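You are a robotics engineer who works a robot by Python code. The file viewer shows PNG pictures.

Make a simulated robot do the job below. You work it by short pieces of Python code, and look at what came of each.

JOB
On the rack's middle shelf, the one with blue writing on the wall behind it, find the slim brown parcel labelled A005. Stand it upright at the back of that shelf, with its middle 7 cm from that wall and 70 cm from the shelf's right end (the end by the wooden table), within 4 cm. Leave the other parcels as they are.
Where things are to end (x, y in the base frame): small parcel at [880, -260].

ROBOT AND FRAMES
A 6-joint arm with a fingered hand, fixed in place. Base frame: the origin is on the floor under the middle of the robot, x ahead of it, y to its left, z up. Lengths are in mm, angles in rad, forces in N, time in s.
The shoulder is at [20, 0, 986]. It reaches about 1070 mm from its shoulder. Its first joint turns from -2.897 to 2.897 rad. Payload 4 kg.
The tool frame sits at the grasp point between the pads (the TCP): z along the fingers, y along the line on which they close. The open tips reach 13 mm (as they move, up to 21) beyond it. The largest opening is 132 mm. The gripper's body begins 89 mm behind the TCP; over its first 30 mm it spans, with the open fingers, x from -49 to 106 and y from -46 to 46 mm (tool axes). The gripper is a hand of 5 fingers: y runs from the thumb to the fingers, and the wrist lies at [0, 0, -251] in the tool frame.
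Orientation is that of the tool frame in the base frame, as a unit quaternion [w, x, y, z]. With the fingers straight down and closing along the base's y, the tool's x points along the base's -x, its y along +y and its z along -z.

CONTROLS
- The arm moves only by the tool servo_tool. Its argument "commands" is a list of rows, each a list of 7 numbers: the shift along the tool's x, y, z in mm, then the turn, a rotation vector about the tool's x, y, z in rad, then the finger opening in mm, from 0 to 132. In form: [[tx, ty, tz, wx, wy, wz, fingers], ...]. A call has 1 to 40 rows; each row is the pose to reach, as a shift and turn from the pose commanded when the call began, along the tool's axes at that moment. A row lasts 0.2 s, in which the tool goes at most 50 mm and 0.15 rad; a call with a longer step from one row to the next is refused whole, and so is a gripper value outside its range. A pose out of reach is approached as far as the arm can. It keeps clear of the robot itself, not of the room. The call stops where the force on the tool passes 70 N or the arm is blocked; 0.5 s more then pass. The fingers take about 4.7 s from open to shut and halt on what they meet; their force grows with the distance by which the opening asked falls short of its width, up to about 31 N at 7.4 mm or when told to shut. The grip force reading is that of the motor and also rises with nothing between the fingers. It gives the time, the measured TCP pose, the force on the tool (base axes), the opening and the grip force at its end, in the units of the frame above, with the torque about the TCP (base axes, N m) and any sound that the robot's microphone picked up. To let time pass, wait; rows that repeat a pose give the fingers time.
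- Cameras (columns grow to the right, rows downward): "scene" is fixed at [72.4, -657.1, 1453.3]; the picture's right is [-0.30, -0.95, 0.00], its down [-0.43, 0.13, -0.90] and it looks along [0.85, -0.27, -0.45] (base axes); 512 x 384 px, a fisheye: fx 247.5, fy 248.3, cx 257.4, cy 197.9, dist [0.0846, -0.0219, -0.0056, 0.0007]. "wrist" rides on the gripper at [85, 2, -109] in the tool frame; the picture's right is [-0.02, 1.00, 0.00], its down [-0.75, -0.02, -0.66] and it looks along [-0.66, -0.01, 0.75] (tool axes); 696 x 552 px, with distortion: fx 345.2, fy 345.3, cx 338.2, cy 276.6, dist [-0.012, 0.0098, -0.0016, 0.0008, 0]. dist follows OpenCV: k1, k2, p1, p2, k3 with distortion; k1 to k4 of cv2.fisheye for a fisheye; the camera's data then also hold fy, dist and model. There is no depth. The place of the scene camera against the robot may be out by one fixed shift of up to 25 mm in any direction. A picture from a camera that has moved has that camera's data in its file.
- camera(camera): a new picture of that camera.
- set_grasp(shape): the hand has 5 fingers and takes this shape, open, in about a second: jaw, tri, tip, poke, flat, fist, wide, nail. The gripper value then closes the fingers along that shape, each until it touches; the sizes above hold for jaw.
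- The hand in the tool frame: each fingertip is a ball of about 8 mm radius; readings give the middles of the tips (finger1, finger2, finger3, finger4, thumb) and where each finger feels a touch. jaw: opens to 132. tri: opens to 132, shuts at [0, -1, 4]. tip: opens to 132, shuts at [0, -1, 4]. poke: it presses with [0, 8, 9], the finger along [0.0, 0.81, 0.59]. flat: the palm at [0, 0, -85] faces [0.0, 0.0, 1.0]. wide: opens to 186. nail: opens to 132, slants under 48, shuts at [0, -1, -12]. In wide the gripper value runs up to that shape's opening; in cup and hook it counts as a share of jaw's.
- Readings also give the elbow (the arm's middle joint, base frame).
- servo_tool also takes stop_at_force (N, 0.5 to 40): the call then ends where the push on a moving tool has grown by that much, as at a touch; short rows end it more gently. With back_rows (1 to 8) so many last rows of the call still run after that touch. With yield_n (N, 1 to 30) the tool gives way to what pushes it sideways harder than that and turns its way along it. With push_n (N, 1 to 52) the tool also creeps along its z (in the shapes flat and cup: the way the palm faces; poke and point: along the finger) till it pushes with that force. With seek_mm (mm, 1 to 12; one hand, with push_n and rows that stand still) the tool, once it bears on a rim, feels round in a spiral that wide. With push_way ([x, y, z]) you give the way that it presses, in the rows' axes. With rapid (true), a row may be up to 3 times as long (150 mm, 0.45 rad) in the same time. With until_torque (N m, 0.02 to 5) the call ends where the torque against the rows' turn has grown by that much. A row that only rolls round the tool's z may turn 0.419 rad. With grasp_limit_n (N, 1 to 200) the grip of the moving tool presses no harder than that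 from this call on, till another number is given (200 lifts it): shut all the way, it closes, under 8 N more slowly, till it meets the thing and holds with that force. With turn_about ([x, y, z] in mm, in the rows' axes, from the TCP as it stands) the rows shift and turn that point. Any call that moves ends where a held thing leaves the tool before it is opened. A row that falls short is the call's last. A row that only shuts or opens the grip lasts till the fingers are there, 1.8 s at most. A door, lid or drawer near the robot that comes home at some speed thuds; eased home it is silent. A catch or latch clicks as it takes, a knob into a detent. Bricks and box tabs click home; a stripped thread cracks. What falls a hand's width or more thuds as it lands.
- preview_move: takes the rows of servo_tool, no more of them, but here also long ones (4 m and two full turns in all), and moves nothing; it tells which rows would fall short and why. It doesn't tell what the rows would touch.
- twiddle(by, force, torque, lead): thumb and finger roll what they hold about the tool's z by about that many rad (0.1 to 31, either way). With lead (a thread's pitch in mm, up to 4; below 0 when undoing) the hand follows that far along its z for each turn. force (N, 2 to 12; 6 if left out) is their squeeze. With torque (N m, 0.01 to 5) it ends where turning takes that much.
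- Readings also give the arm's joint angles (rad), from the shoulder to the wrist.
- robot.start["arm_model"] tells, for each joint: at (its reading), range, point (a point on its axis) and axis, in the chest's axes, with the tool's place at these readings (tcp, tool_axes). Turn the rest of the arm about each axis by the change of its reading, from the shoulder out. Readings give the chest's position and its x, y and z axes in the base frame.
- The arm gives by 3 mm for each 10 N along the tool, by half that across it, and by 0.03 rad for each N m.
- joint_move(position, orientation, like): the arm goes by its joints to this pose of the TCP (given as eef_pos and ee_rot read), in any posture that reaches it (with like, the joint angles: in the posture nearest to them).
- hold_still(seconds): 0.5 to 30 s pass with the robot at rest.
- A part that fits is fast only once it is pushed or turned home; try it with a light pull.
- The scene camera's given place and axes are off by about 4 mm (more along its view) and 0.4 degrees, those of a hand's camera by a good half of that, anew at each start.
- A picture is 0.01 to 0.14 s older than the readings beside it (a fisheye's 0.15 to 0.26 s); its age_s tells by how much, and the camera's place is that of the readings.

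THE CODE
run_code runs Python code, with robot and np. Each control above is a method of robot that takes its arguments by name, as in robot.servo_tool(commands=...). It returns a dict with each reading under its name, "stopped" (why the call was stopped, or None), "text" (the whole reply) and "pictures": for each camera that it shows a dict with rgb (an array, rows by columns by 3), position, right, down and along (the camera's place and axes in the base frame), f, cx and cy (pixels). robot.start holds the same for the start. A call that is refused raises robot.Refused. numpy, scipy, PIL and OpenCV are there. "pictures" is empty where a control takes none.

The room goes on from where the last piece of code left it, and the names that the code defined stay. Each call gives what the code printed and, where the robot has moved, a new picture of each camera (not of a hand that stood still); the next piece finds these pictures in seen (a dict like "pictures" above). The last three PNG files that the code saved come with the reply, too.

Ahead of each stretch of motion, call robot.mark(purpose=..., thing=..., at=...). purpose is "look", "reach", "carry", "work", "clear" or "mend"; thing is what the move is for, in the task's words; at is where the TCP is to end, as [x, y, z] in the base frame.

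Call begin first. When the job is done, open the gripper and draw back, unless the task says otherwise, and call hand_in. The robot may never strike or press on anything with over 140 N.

Request:
begin()

```text
The code runs in /workdir/runs/start0.
clock: 0.0
eef_pos: [447.2, -237.5, 1148.2]
ee_rot: [0.001, 0.0, 1.0, -0.001]
contact_force: [0.4, 0.3, 0.8]
moment: [0.02, 0.0, 0.02]
opening: 131.7
grasp_force: 0.0
shape: jaw
fingertips: [[35.7, 73.5, 4.6], [12.1, 73.6, 5.3], [-12.1, 74.5, 5.2], [-35.1, 74.2, 5.3], [0.3, -75.6, 3.6]]
joint angles: [0.51, 0.201, 0.0, 1.548, 0.0, 1.393, -2.08]
elbow: [131.7, -60.4, 1421.4]
chest position: [0.4, 0.0, 985.5]
chest axes: [[1.0, 0.0, 0.0], [0.0, 1.0, 0.0], [0.0, 0.0, 1.0]]
at 0 s; pictures: scene, wrist
```

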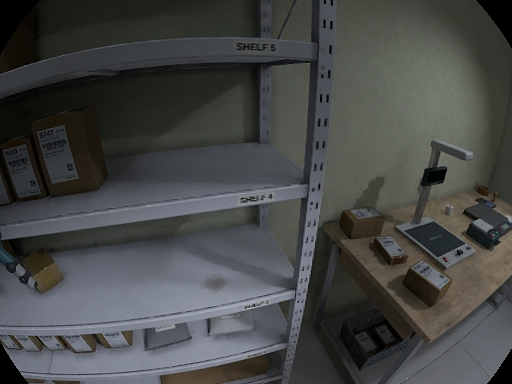

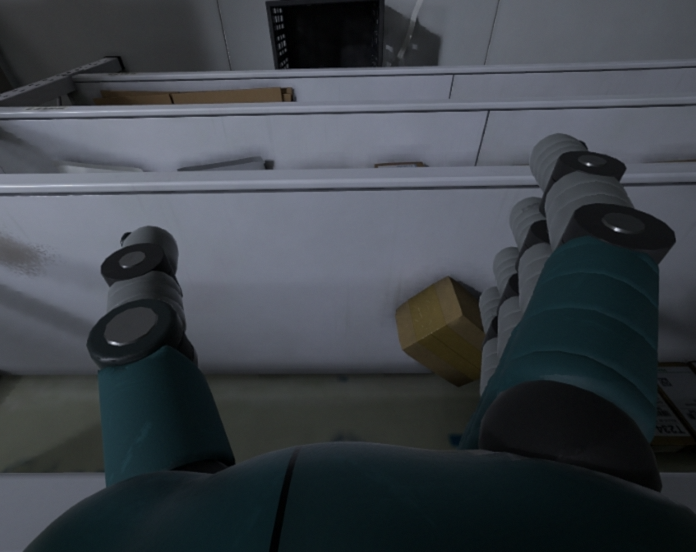

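```python
import cv2, json
from PIL import Image
st=robot.start
print(st.keys())
print(st['arm_model'])
for k,p in st['pictures'].items():
    print(k,{a:(b if a!='rgb' else b.shape) for a,b in p.items()})
sc=st['pictures']['scene']['rgb']; wr=st['pictures']['wrist']['rgb']
def gam(im,g=0.6):
    return (255*(im/255.)**g).astype(np.uint8)
Image.fromarray(gam(sc)).resize((1536,1152),Image.LANCZOS).save('sc.png')
Image.fromarray(gam(wr)[::-1,::-1]).resize((1392,1104),Image.LANCZOS).save('wr.png')
```

```text
dict_keys(['stopped', 'text', 'clock', 'eef_pos', 'ee_rot', 'contact_force', 'moment', 'opening', 'grasp_force', 'shape', 'fingertips', 'joint angles', 'elbow', 'chest position', 'chest axes', 'pictures', 'arm_model'])
{'at': [0.50981, 0.20001, 0.0, 1.54846, -0.00017, 1.39312, -2.08043], 'range': [[-2.86234, 2.86234], [-1.46608, 2.05949], [0.0, 0.0], [0.03491, 2.56563], [-1.46608, 1.46608], [-2.00713, 2.00713], [-3.00197, 3.00197]], 'point': [[20.0, 0.0, -176.1], [20.0, 0.0, 0.0], [43.7, -13.2, 133.7], [133.4, -63.4, 437.6], [374.3, -198.1, 429.1], [446.6, -238.4, 414.2], [446.6, -238.4, 344.2]], 'axis': [[0.0, 0.0, -1.0], [0.4879, 0.8729, 0.0], [0.0, 0.0, 0.0], [0.4879, 0.8729, 0.0], [-0.1543, 0.0863, -0.9843], [0.4878, 0.8729, 0.0], [0.0, 0.0, -1.0]], 'slides': [False, False, False, False, False, False, False], 'tcp': [446.6, -238.4, 162.8], 'tool_axes': [[-1.0, -0.0001, 0.0], [-0.0001, 1.0, 0.0], [0.0, 0.0, -1.0]]}
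scene {'position': array([  72.4, -657.1, 1453.3]), 'right': array([-0.2999, -0.954 ,  0.    ]), 'down': array([-0.4254,  0.1337, -0.8951]), 'along': array([ 0.8539, -0.2684, -0.4459]), 'f': 247.5, 'cx': 257.4, 'cy': 197.9, 'fy': 248.3, 'dist': array([ 0.0846, -0.0219, -0.0056,  0.0007]), 'model': 'fisheye', 'age_s': 0.218, 'rgb': (384, 512, 3)}
wrist {'position': array([ 361.9, -238.1, 1257.2]), 'right': array([ 2.120e-02,  9.998e-01, -3.000e-04]), 'down': array([ 0.753 , -0.0158,  0.6578]), 'along': array([ 0.6577, -0.0142, -0.7532]), 'f': 345.2, 'cx': 338.2, 'cy': 276.6, 'fy': 345.3, 'dist': array([-0.012 ,  0.0098, -0.0016,  0.0008,  0.    ]), 'model': 'radial', 'age_s': 0.128, 'rgb': (552, 696, 3)}
at 0 s; pictures: sc.png, wr.png
```

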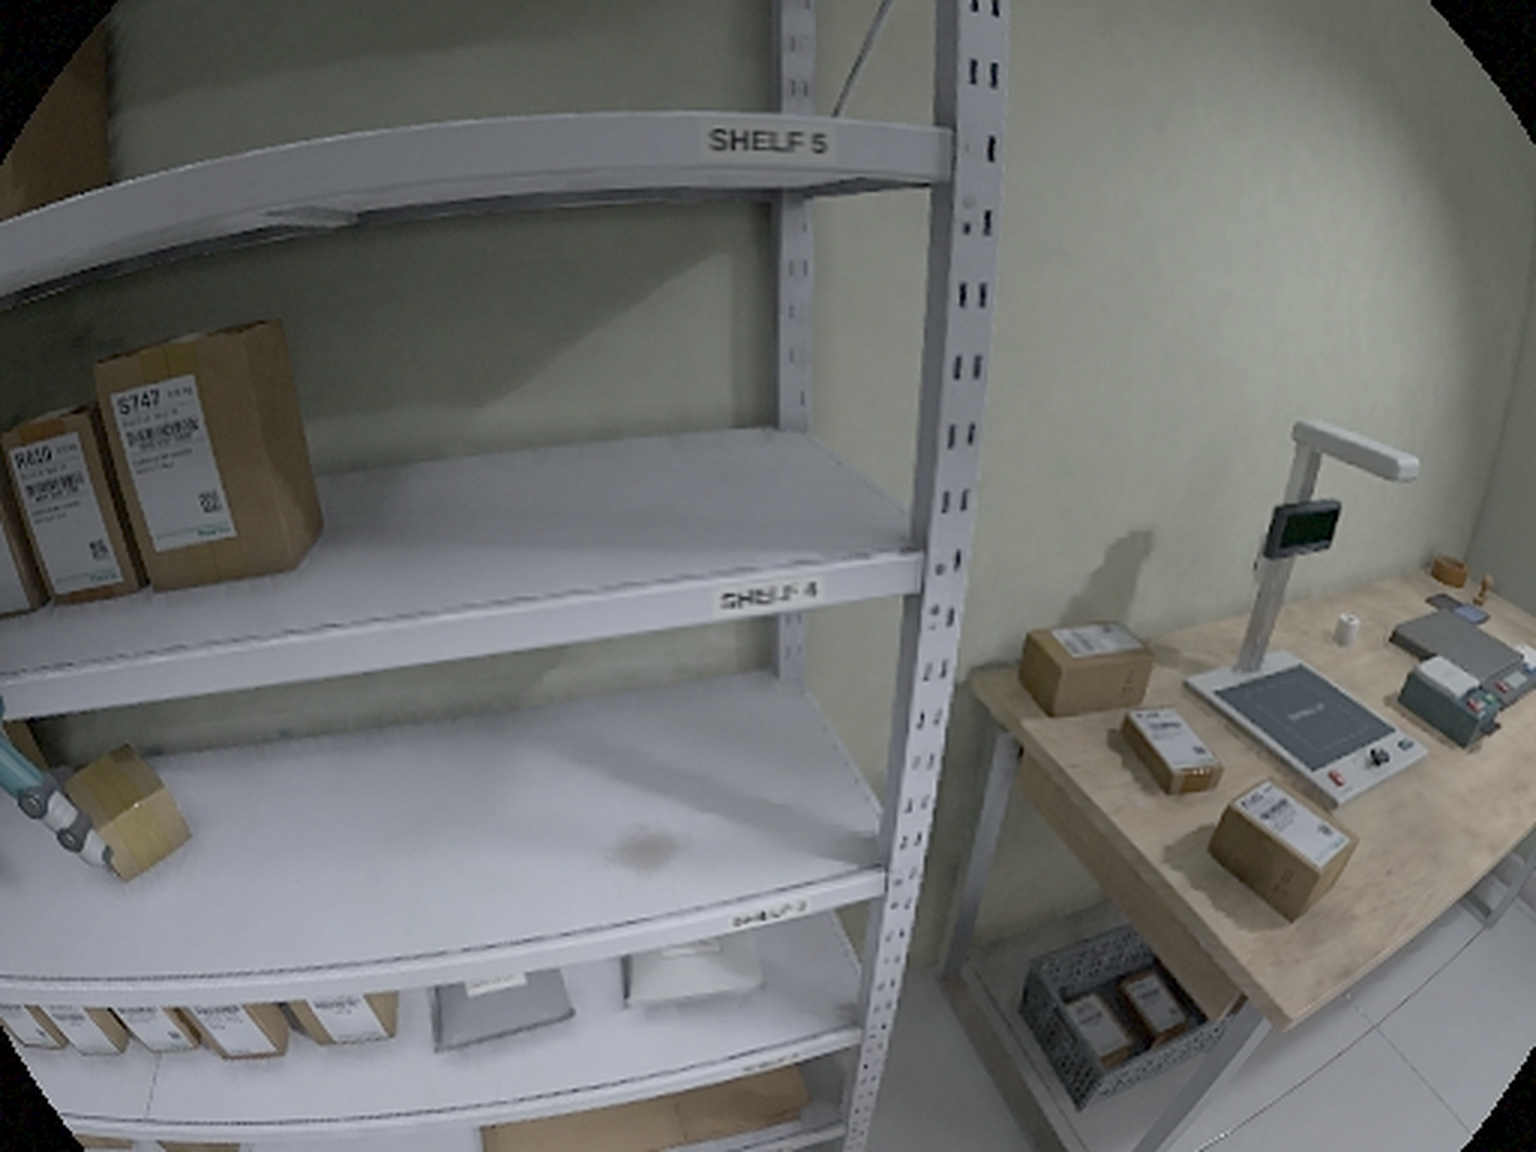

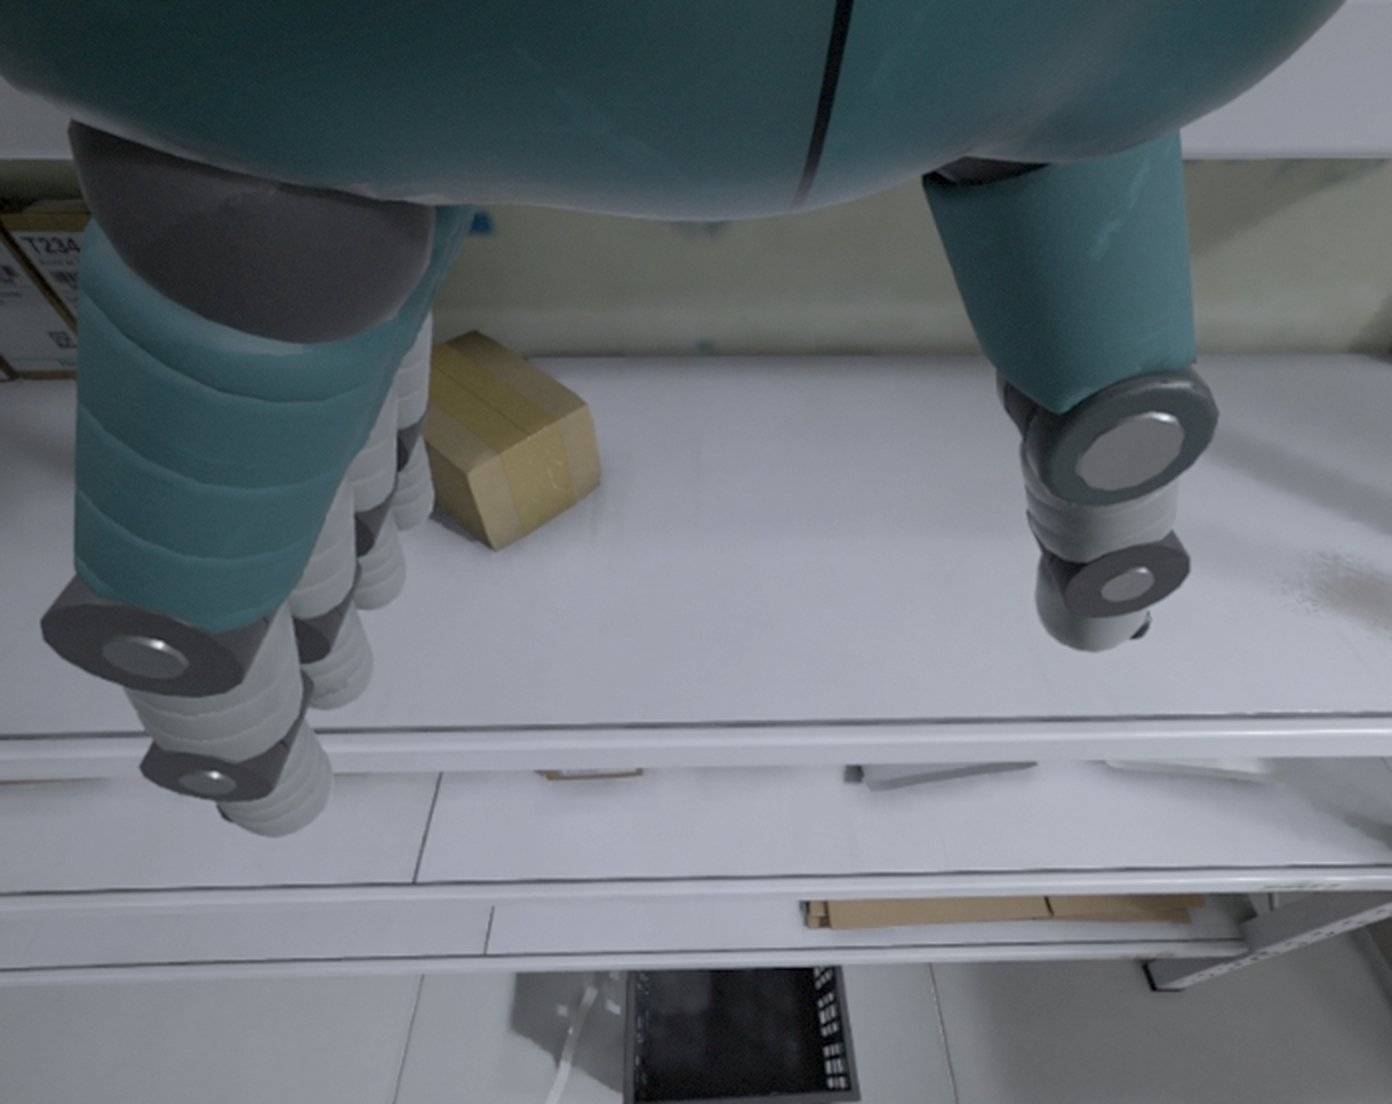

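```python
from scipy.spatial.transform import Rotation as Rot
def Kof(p): return np.array([[p['f'],0,p['cx']],[0,p.get('fy',p['f']),p['cy']],[0,0,1.]])
def Rof(p): return np.array([p['right'],p['down'],p['along']]).T
def ray(p,uv):
    a=np.array(uv,float).reshape(1,1,2)
    if p['model']=='fisheye': n=cv2.fisheye.undistortPoints(a,Kof(p),np.array(p['dist']))
    else: n=cv2.undistortPoints(a,Kof(p),np.array(p['dist']))
    d=Rof(p)@np.array([n[0,0,0],n[0,0,1],1]); return d/np.linalg.norm(d)
def proj(p,X):
    X=np.array(X,float).reshape(-1,3); c=(X-p['position'])@Rof(p)
    if p['model']=='fisheye': u,_=cv2.fisheye.projectPoints(c.reshape(-1,1,3),np.zeros(3),np.zeros(3),Kof(p),np.array(p['dist']))
    else: u,_=cv2.projectPoints(c.reshape(-1,1,3),np.zeros(3),np.zeros(3),Kof(p),np.array(p['dist']))
    return u.reshape(-1,2)
def hit(p,uv,ax,val):
    d=ray(p,uv); o=np.array(p['position']); return o+d*(val-o[ax])/d[ax]
def tri(obs):
    A=np.zeros((3,3));b=np.zeros(3)
    for p,uv in obs:
        d=ray(p,uv);M=np.eye(3)-np.outer(d,d);A+=M;b+=M@p['position']
    X=np.linalg.solve(A,b)
    return X,[np.round(proj(p,X)[0]-uv,1) for p,uv in obs]
def crop(p,box,s,name,g=0.6,grid=10):
    x0,y0,x1,y1=box
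    im=gam(p['rgb'],g)[y0:y1,x0:x1]
    im=cv2.resize(im,None,fx=s,fy=s,interpolation=cv2.INTER_CUBIC)
    for x in range((x0//grid+1)*grid,x1,grid):
        X=int((x-x0+.5)*s); cv2.line(im,(X,0),(X,8),(255,255,0),1); cv2.putText(im,str(x),(X-12,22),0,0.4,(255,255,0),1)
    for y in range((y0//grid+1)*grid,y1,grid):
        Y=int((y-y0+.5)*s); cv2.line(im,(0,Y),(8,Y),(255,255,0),1); cv2.putText(im,str(y),(10,Y+4),0,0.4,(255,255,0),1)
    Image.fromarray(im).save(name)
S0=st['pictures']['scene'];W0=st['pictures']['wrist']
crop(S0,(0,220,100,320),10,'a.png'); crop(W0,(380,260,520,460),6,'b.png'); crop(W0,(620,340,696,480),8,'c.png',0.45)
```

```text
at 0 s; pictures: a.png, b.png, c.png
```

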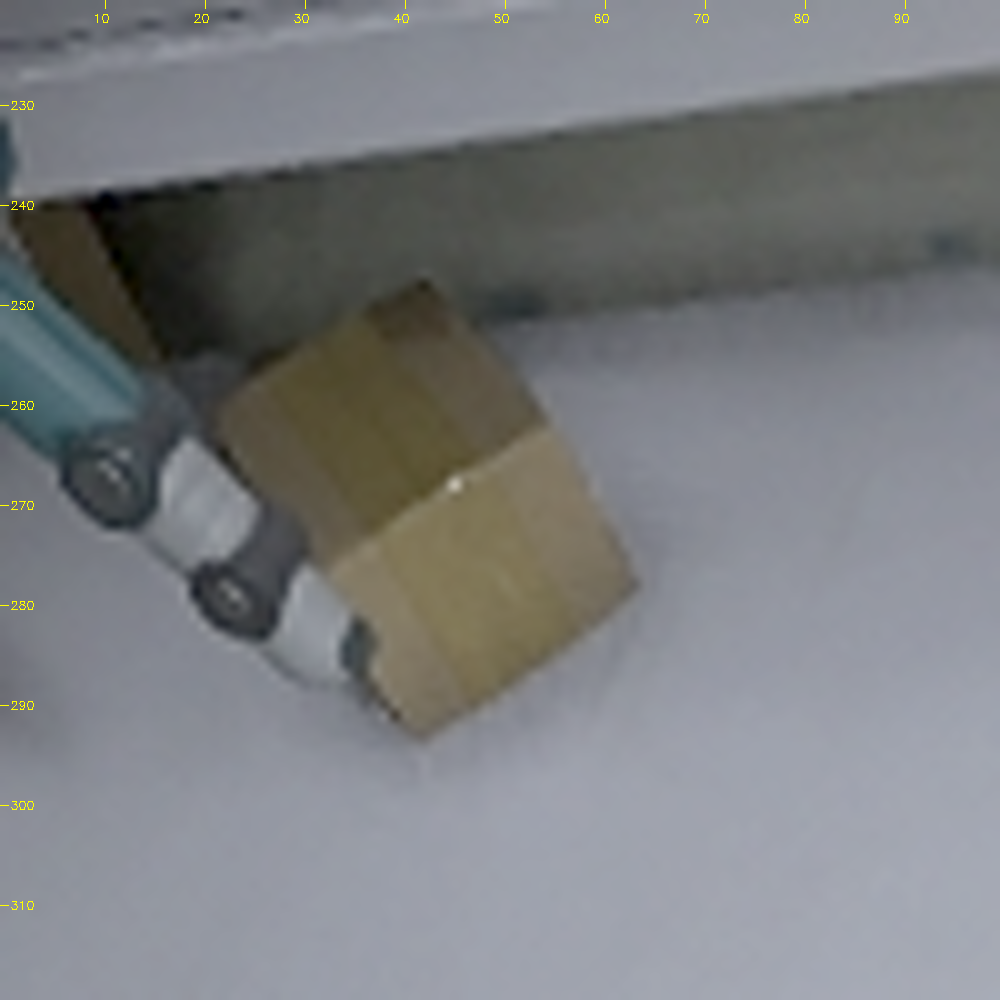

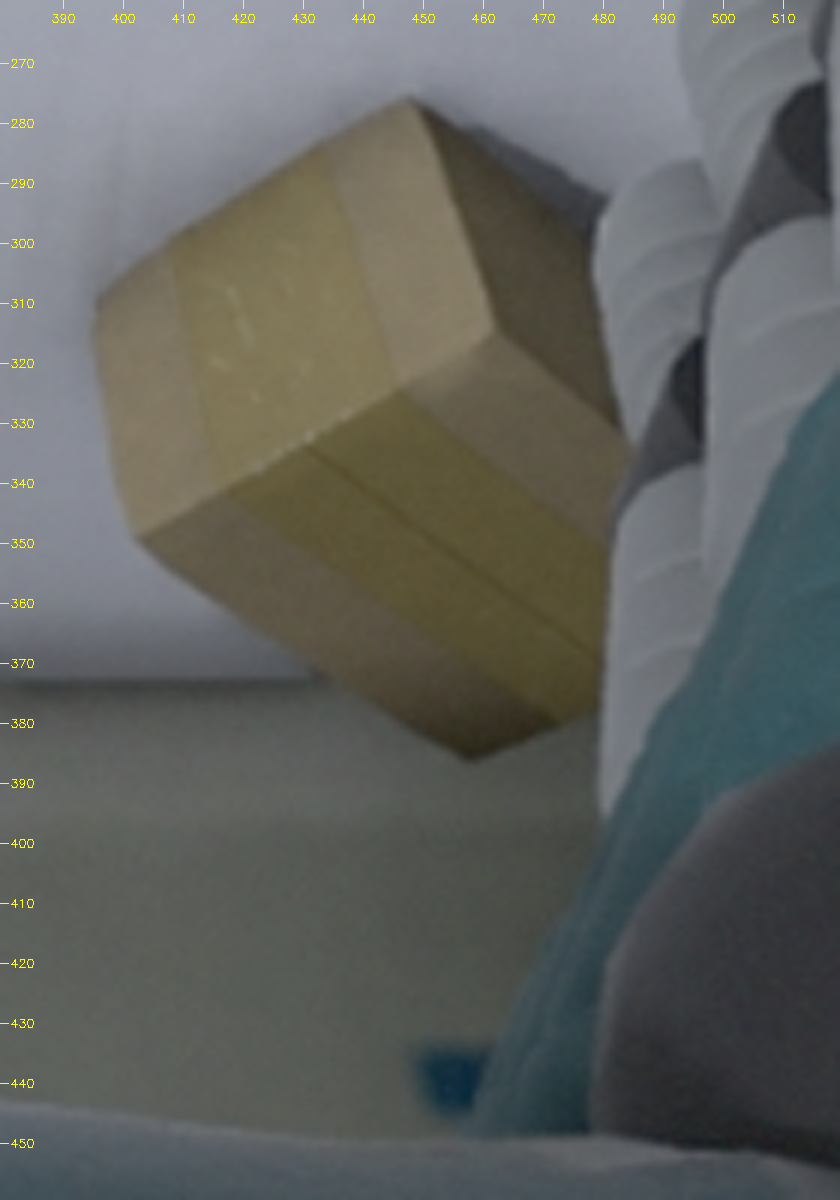

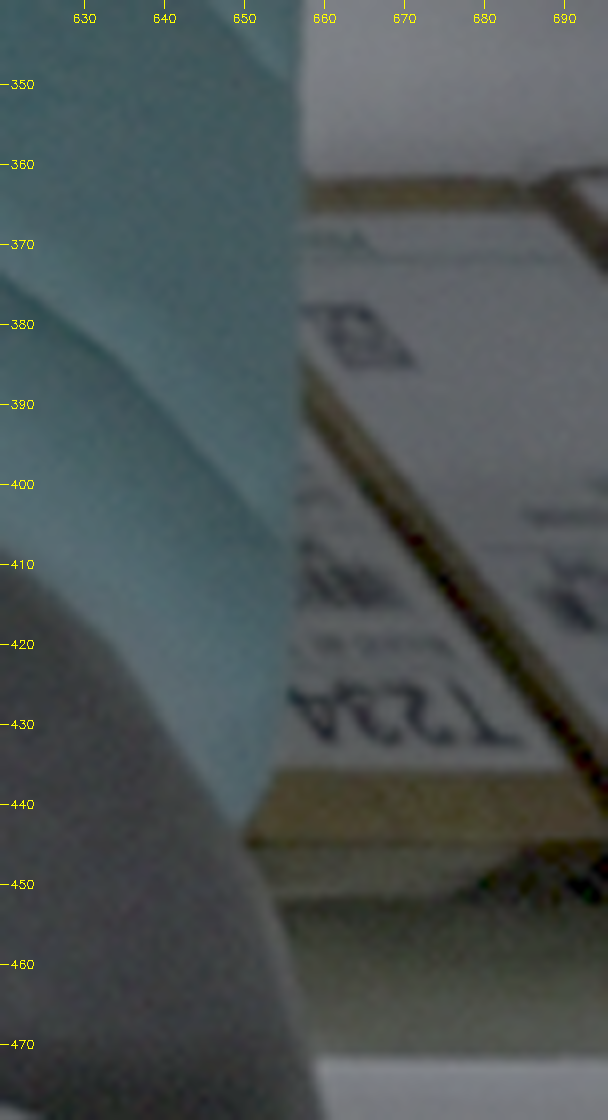

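```python
pairs={'botR':((63.5,278),(395,310.5)),'botL':((41.5,293.8),(447.5,275.5)),'topR':((54.5,262),(402,349.5)),'topfarR':((42.3,247.5),(458,386.3)),'topL':((31.5,277),(462,314.5))}
for k,(a,b) in pairs.items():
    X,e=tri([(S0,a),(W0,b)]);print(k,X.round(1),e)
X,e=tri([(S0,(215.3,282.7)),(W0,(15,255))]);print('stain',X,e)
for z in (840,850,860,870,880):
    print(z,'back',hit(W0,(338,374),2,z).round(),'front',hit(W0,(338,187),2,z).round(),hit(W0,(338,178),2,z).round(), 'scene front',hit(S0,(200,310.5),2,z).round(),hit(S0,(293,290),2,z).round(),'back',hit(S0,(100,246),2,z).round())
```

```text
botR [ 752.6 -159.1  891.7] [array([-0. ,  0.1]), array([-0. ,  0.2])]
botL [680.6 -92.  892.6] [array([ 0. , -0.2]), array([ 0.1, -0.5])]
topR [ 748.8 -159.2  967.8] [array([-0., -0.]), array([-0., -0.])]
topfarR [849.6 -61.3 965.8] [array([0.1, 0.3]), array([0.1, 0.8])]
topL [679.7 -92.4 968. ] [array([-0., -0.]), array([-0., -0.])]
stain [ 646.04686434 -697.0064957   875.05564352] [array([-0. , -0.2]), array([ 0.1, -0.4])]
840 back [1002. -252.  840.] front [ 571. -243.  840.] [ 558. -243.  840.] scene front [ 575. -634.  840.] [ 572. -936.  840.] back [1005. -230.  840.]
850 back [ 987. -252.  850.] front [ 566. -243.  850.] [ 554. -243.  850.] scene front [ 567. -634.  850.] [ 564. -931.  850.] back [ 990. -237.  850.]
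860 back [ 972. -252.  860.] front [ 561. -243.  860.] [ 549. -242.  860.] scene front [ 559. -634.  860.] [ 555. -927.  860.] back [ 975. -244.  860.]
870 back [ 956. -251.  870.] front [ 556. -243.  870.] [ 544. -242.  870.] scene front [ 550. -635.  870.] [ 547. -922.  870.] back [ 959. -251.  870.]
880 back [ 941. -251.  880.] front [ 551. -242.  880.] [ 539. -242.  880.] scene front [ 542. -635.  880.] [ 539. -918.  880.] back [ 944. -258.  880.]
at 0 s; pictures: none, as the robot has not moved
```

```python
for x in (530,540,550):
    print(x,'s4 bottom W',hit(W0,(60,473),0,x).round(),hit(W0,(680,472),0,x).round(),'S',hit(S0,(200,213),0,x).round(),hit(S0,(200,199),0,x).round(),'s5',hit(S0,(200,55),0,x).round(),hit(S0,(200,37),0,x).round(), 's3',hit(S0,(200,312),0,x).round(),hit(S0,(200,320),0,x).round())
print('row parcel', hit(W0,(670,362),2,878).round(),hit(W0,(687,362),2,878).round(), hit(S0,(16,256),2,878).round())
am=st['arm_model']; CH=np.array([0.4,0,985.5])
def fk(q,allp=False):
    T=np.eye(4);pts=[]
    for i in range(7):
        a=np.array(am['axis'][i]);p=np.array(am['point'][i])
        pts.append((T@np.append(p,1))[:3]+CH)
        if np.linalg.norm(a)<.5: continue
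        R=Rot.from_rotvec(a/np.linalg.norm(a)*(q[i]-am['at'][i])).as_matrix()
        M=np.eye(4);M[:3,:3]=R;M[:3,3]=p-R@p;T=T@M
    P=(T@np.append(am['tcp'],1))[:3]+CH;R=T[:3,:3]@np.array(am['tool_axes']).T
    return (P,R,pts) if allp else (P,R)
print(fk(st['joint angles'],True))
crop(S0,(0,200,320,384),4,'a.png',0.6,20)
crop(W0,(500,160,696,500),3,'b.png',0.6,20)
```

```text
530 s4 bottom W [ 530. -369. 1198.] [ 530.  -91. 1199.] S [ 530. -675. 1198.] [ 530. -679. 1230.] s5 [ 530. -698. 1501.] [ 530. -699. 1533.] s3 [ 530. -635.  888.] [ 530. -630.  853.]
540 s4 bottom W [ 540. -377. 1195.] [ 540.  -83. 1196.] S [ 540. -676. 1192.] [ 540. -679. 1225.] s5 [ 540. -699. 1503.] [ 540. -700. 1535.] s3 [ 540. -634.  876.] [ 540. -629.  840.]
550 s4 bottom W [ 550. -384. 1191.] [ 550.  -74. 1193.] S [ 550. -676. 1187.] [ 550. -680. 1220.] s5 [ 550. -700. 1504.] [ 550. -701. 1536.] s3 [ 550. -634.  864.] [ 550. -628.  826.]
row parcel [919. 369. 878.] [919. 400. 878.] [948. 180. 878.]
(array([ 447.22127317, -238.65515744, 1147.98103569]), array([[-9.99999699e-01,  6.87344929e-04, -3.72532941e-04],
       [ 6.87280193e-04,  9.99999754e-01,  1.73872888e-04],
       [ 3.72652360e-04,  1.73616801e-04, -9.99999915e-01]]), [array([ 20.4,   0. , 809.4]), array([ 20.4,   0. , 985.5]), array([  44.21300729,  -13.2690981 , 1119.17307777]), array([ 134.16601723,  -63.6329555 , 1422.97116511]), array([ 375.03645405, -198.37650641, 1414.32488544]), array([ 447.31492795, -238.69886908, 1399.38101445]), array([ 447.28885064, -238.68669798, 1329.38102036])])
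at 0 s; pictures: a.png, b.png
```

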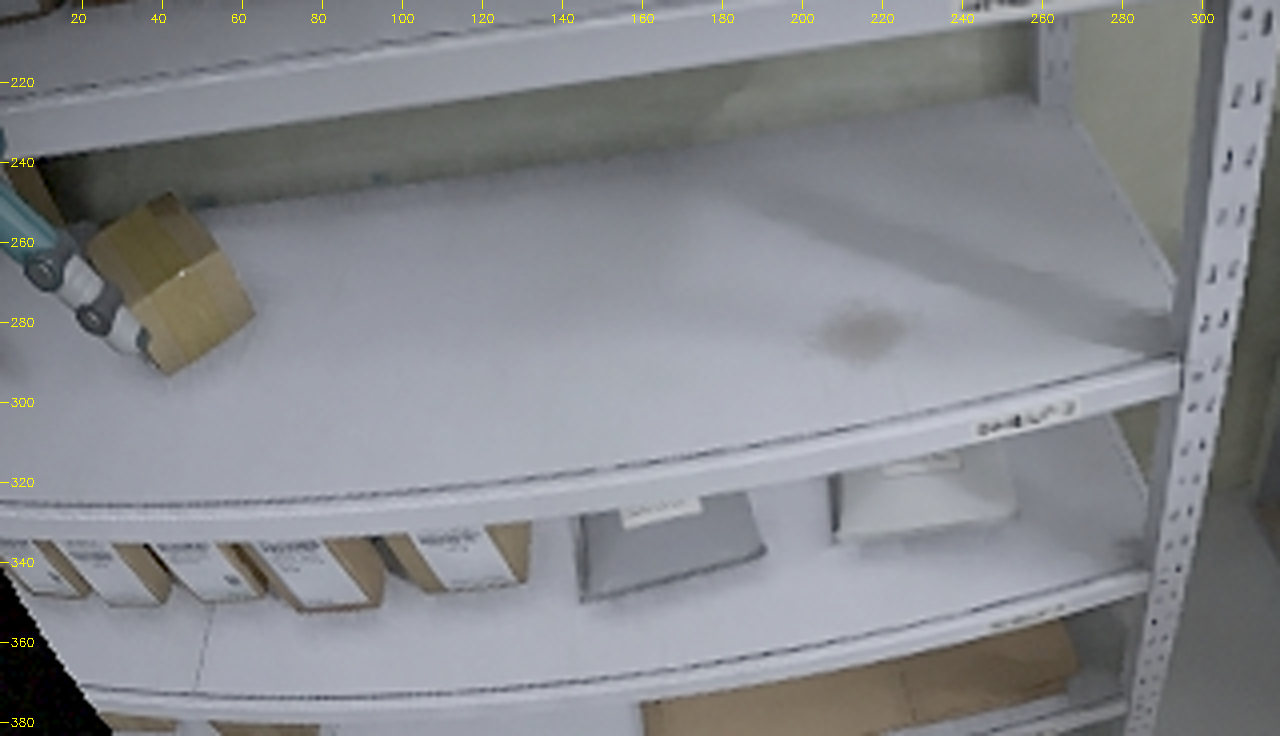

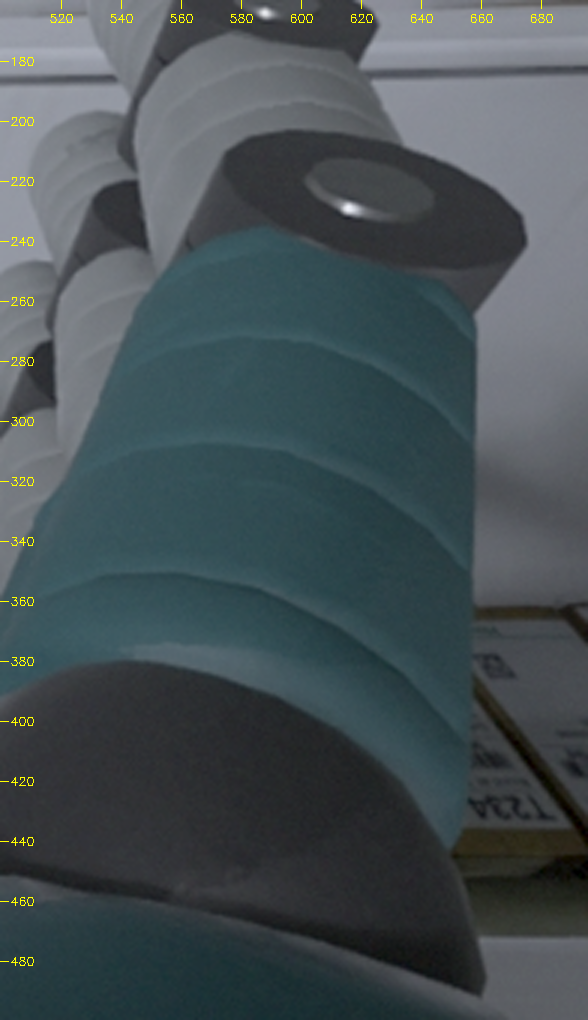

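```python
from scipy.optimize import least_squares
from scipy.spatial.transform import Slerp, RotationSpline
from scipy.interpolate import CubicSpline, PchipInterpolator
def q2R(q): return Rot.from_quat([q[1],q[2],q[3],q[0]]).as_matrix()
def ori(pitch,yaw=0,roll=0):
    t=np.radians(pitch)
    z=np.array([np.cos(t),0,-np.sin(t)]);y=np.array([0,1.,0]);x=np.cross(y,z)
    return Rot.from_euler('z',yaw,degrees=True).as_matrix()@np.array([x,y,z]).T@Rot.from_euler('z',roll,degrees=True).as_matrix()
IDX=[0,1,3,4,5,6]
LO=np.array([am['range'][i][0] for i in IDX]);HI=np.array([am['range'][i][1] for i in IDX])
def ik(P,R,q0):
    def full(v):
        q=np.zeros(7);q[IDX]=v;return q
    def f(v):
        p,r=fk(full(v));return np.concatenate([p-P,300*Rot.from_matrix(r@R.T).as_rotvec()])
    s=least_squares(f,np.clip(np.array(q0)[IDX],LO+1e-4,HI-1e-4),bounds=(LO,HI))
    return full(s.x),np.linalg.norm(s.fun)
last=st
cmd=[np.array(st['eef_pos'],float),q2R(st['ee_rot'])]
def path(wps,vmax=36,wmax=0.11,blend=0.0,nmin=3):
    # wps: [(P,R,open)], first = present; eased, with corners rounded over 'blend' rows
    d=[0]
    for a,b in zip(wps[:-1],wps[1:]):
        d.append(d[-1]+max(np.linalg.norm(np.array(b[0])-a[0])/vmax,Rot.from_matrix(b[1]@a[1].T).magnitude()/wmax,1e-3))
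    d=np.array(d);L=d[-1];n=max(nmin,int(np.ceil(L+2)))
    v=np.minimum(1,np.minimum(np.arange(1,n+1),np.arange(n,0,-1))/3.);s=np.cumsum(v)/v.sum()*L
    sl=Slerp(d,Rot.from_matrix([w[1] for w in wps]));PP=np.array([w[0] for w in wps],float);G=[w[2] for w in wps]
    out=[]
    for u in np.clip(s,0,L):
        h=min(blend,u,L-u);us=np.clip(np.linspace(u-h,u+h,9),0,L)
        P=np.array([np.interp(us,d,PP[:,k]).mean() for k in range(3)])
        out.append((P,sl(us).mean().as_matrix(),float(np.interp(u,d,G))))
    return out
def rows(ps):
    P0,R0=cmd
    return [[*map(float,R0.T@(P-P0)),*map(float,Rot.from_matrix(R0.T@R).as_rotvec()),float(g)] for P,R,g in ps]
def go(ps,**kw):
    global last
    r=robot.servo_tool(commands=rows(ps),**kw);last=r
    if r['stopped']: cmd[0]=np.array(r['eef_pos'],float);cmd[1]=q2R(r['ee_rot'])
    else: cmd[0]=np.array(ps[-1][0],float);cmd[1]=ps[-1][1]
    print(r['text']);return r
def segd(a,b,c):
    a=a[[0,2]];b=b[[0,2]];t=np.clip((c-a)@(b-a)/((b-a)@(b-a)),0,1);return np.linalg.norm(a+t*(b-a)-c)
def check(ps,every=1):
    q=np.array(last['joint angles'])
    for i,(P,R,g) in enumerate(ps):
        q,e=ik(P,R,q);p,r,pts=fk(q,True)
        c=np.array([540,1195.])
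        if i%every==0 or i==len(ps)-1: print(i,P.round(),q.round(2),'err %.1f'%e,'elb',pts[3].round(),'j5',pts[4].round(),'wr',pts[5].round(),'beam dist %.0f %.0f %.0f'%(segd(pts[3],pts[4],c),segd(pts[4],pts[5],c),segd(pts[5],p,c)))
print(hit(S0,(0,290),2,878).round(),hit(W0,(665,320),2,878).round())
ps=path([(cmd[0],cmd[1],132),(np.array([450,30,1075.]),ori(50,0),132)])
check(ps,2)
print(robot.preview_move(commands=rows(ps))['text'])
```

```text
[727. 149. 878.] [800. 289. 878.]
0 [ 447. -226. 1145.] [ 0.51  0.17  0.    1.59 -0.06  1.35 -2.02] err 0.0 elb [ 124.  -57. 1426.] j5 [ 365. -191. 1413.] wr [ 440. -226. 1396.] beam dist 279 225 94
2 [ 448. -171. 1130.] [ 0.45  0.06  0.    1.79 -0.18  1.13 -1.86] err 0.0 elb [  80.  -29. 1437.] j5 [ 326. -149. 1400.] wr [ 404. -170. 1377.] beam dist 297 228 102
4 [ 449. -104. 1112.] [ 0.33 -0.06  0.    2.01 -0.17  0.85 -1.76] err 0.0 elb [  31.   -4. 1442.] j5 [ 285.  -92. 1378.] wr [ 362. -103. 1348.] beam dist 314 234 114
6 [ 449.  -37. 1093.] [ 0.14 -0.15  0.    2.21 -0.08  0.57 -1.65] err 0.0 elb [  -9.    4. 1441.] j5 [ 249.  -33. 1350.] wr [ 323.  -37. 1311.] beam dist 330 246 129
8 [ 450.   19. 1078.] [-0.09 -0.19  0.    2.35  0.06  0.32 -1.52] err 0.0 elb [ -25.   -4. 1440.] j5 [ 224.   17. 1322.] wr [ 294.   19. 1275.] beam dist 341 259 143
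9 [ 450.   30. 1075.] [-0.14 -0.19  0.    2.37  0.09  0.26 -1.49] err 0.0 elb [ -25.   -6. 1440.] j5 [ 219.   28. 1316.] wr [ 288.   30. 1268.] beam dist 343 262 146
every row is in reach
fingertips at the last pose, as now bent (base frame): [[426.0, 103.0, 1050.0], [443.0, 103.0, 1064.0], [462.0, 103.0, 1080.0], [479.0, 103.0, 1094.0], [451.0, -47.0, 1073.0]]
at 0 s; pictures: scene, wrist
```

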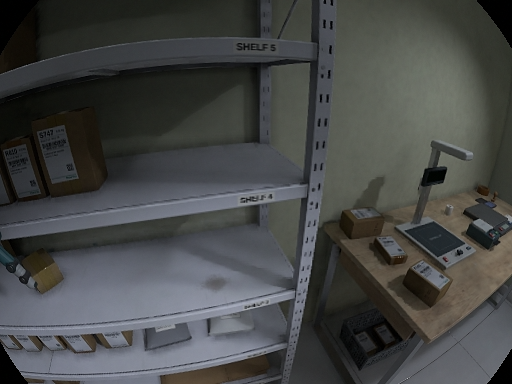

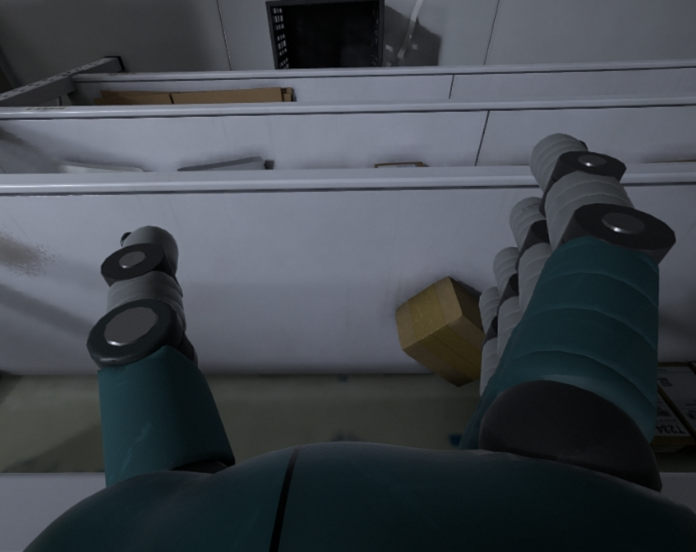

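```python
tgt=np.array([455,105,1060.])
ps=path([(cmd[0],cmd[1],132),(tgt,ori(50,13),132)])
check(ps,4)
robot.mark(purpose="reach",thing="slim brown parcel A005",at=tgt.tolist())
r=go(ps)
W1=robot.camera(camera='wrist')['pictures']['wrist']
Image.fromarray(gam(W1['rgb'])[::-1,::-1]).resize((1392,1104),Image.LANCZOS).save('wr.png')
```

```text
0 [ 447. -226. 1145.] [ 0.5   0.18  0.    1.59 -0.06  1.35 -2.02] err 0.0 elb [ 125.  -58. 1426.] j5 [ 367. -191. 1413.] wr [ 441. -226. 1397.] beam dist 278 225 94
4 [ 450. -100. 1113.] [ 0.35 -0.02  0.    1.95 -0.23  0.95 -1.8 ] err 0.0 elb [  49.  -11. 1441.] j5 [ 303. -103. 1383.] wr [ 381. -111. 1354.] beam dist 303 225 109
8 [ 453.   36. 1078.] [ 0.   -0.14  0.    2.26 -0.12  0.47 -1.67] err 0.0 elb [  -3.    0. 1441.] j5 [ 251.   -0. 1334.] wr [ 323.   10. 1291.] beam dist 320 237 135
11 [ 455.  105. 1060.] [-0.25 -0.13  0.    2.37  0.01  0.21 -1.56] err 0.0 elb [ 1.000e+00 -5.000e+00  1.442e+03] j5 [ 233.   53. 1305.] wr [ 298.   69. 1253.] beam dist 326 249 151
clock: 3.0
eef_pos: [456.0, 102.5, 1061.5]
ee_rot: [0.339, -0.107, 0.934, 0.04]
contact_force: [-0.6, -0.1, -0.2]
moment: [0.01, 0.02, 0.03]
opening: 131.7
grasp_force: 0.1
shape: jaw
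fingertips: [[35.7, 73.5, 4.6], [12.1, 73.6, 5.3], [-12.1, 74.5, 5.2], [-35.1, 74.2, 5.3], [0.3, -75.6, 3.6]]
joint angles: [-0.234, -0.134, 0.0, 2.365, 0.002, 0.216, -1.564]
elbow: [-0.4, -6.7, 1445.7]
joints allow a turn about the tool's z of: [4.538, -1.396]
chest position: [0.4, 0.0, 985.5]
chest axes: [[1.0, 0.0, 0.0], [0.0, 1.0, 0.0], [0.0, 0.0, 1.0]]
at 3 s; pictures: scene, wrist, wr.png
```

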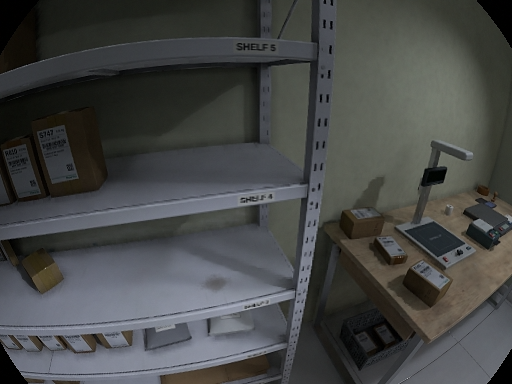

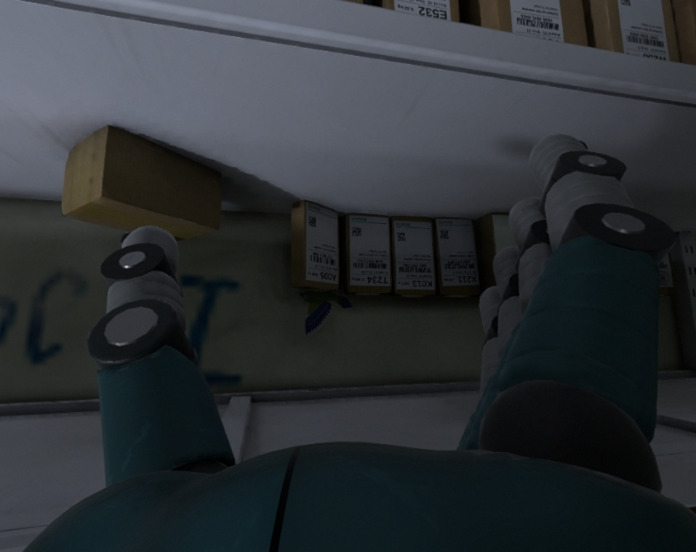

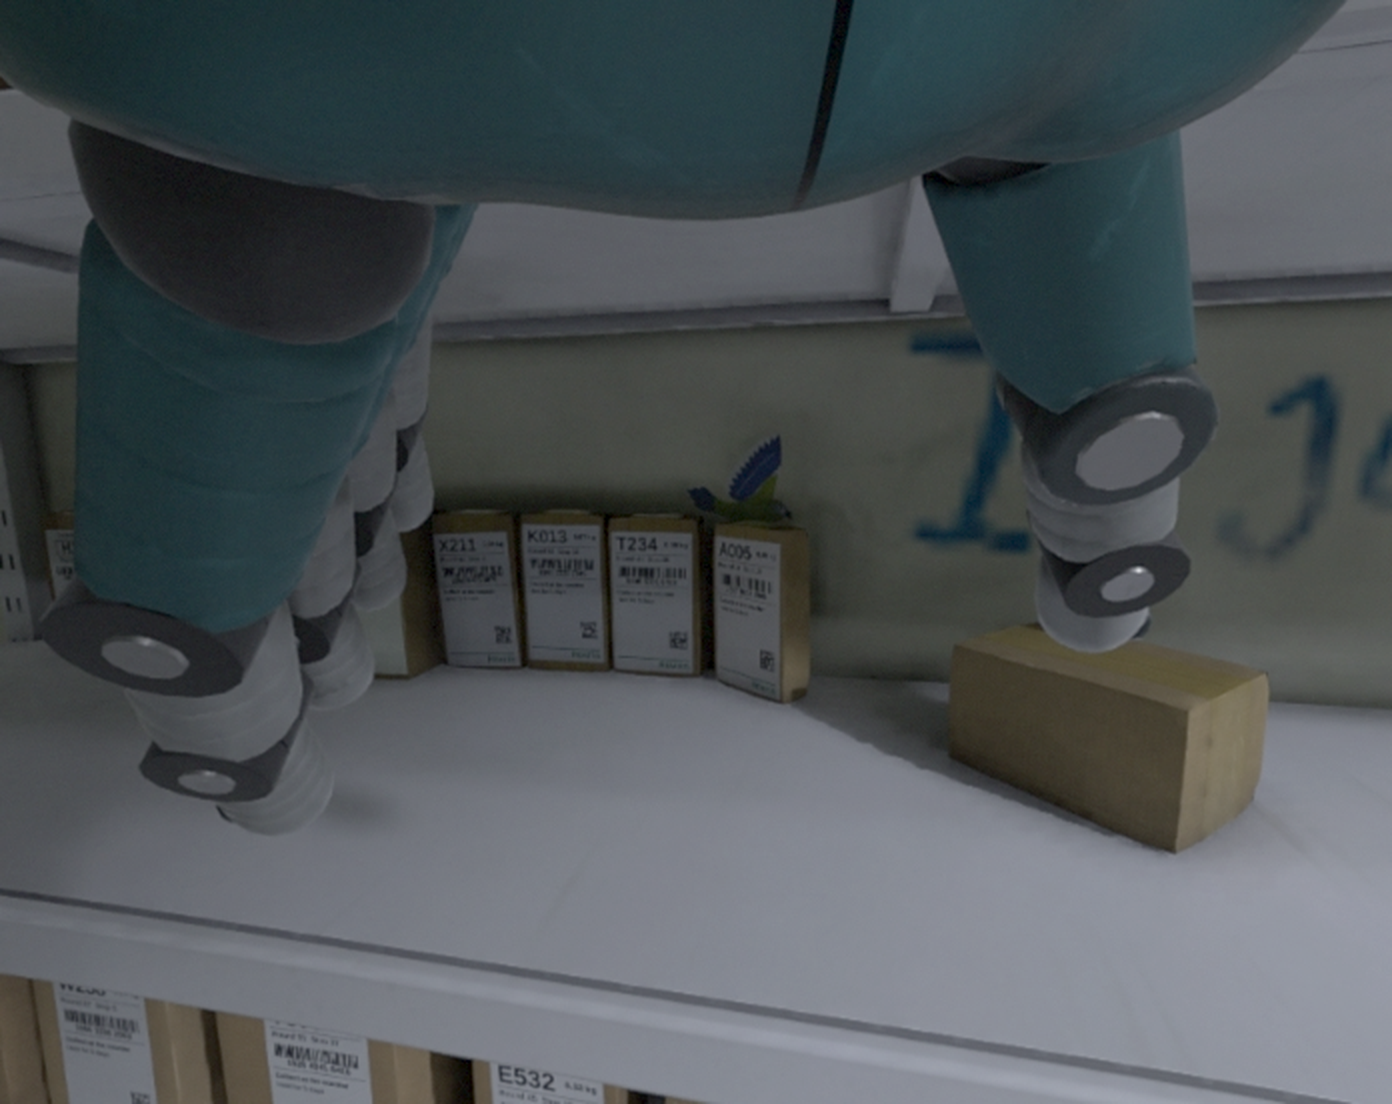

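```python
def avg(cam,n=8):
    ps=[robot.camera(camera=cam) for _ in range(n)]
    p=dict(ps[-1]['pictures'][cam]);p['rgb']=np.mean([x['pictures'][cam]['rgb'].astype(float) for x in ps],0);return p
W1=avg('wrist');S1=avg('scene')
print({k:v for k,v in W1.items() if k!='rgb'})
crop(W1,(275,185,405,345),8,'a.png',0.45)
crop(S1,(0,220,80,310),12,'b.png',0.45)
crop(W1,(40,105,240,255),6,'c.png',0.45)
```

```text
{'position': array([ 323.3,   73.2, 1091.9]), 'right': array([-0.2107,  0.9774,  0.0151]), 'down': array([0.1558, 0.0183, 0.9876]), 'along': array([ 0.965 ,  0.2105, -0.1561]), 'f': 345.2, 'cx': 338.2, 'cy': 276.6, 'fy': 345.3, 'dist': array([-0.012 ,  0.0098, -0.0016,  0.0008,  0.    ]), 'model': 'radial', 'age_s': 0.122}
at 3 s; pictures: a.png, b.png, c.png
```

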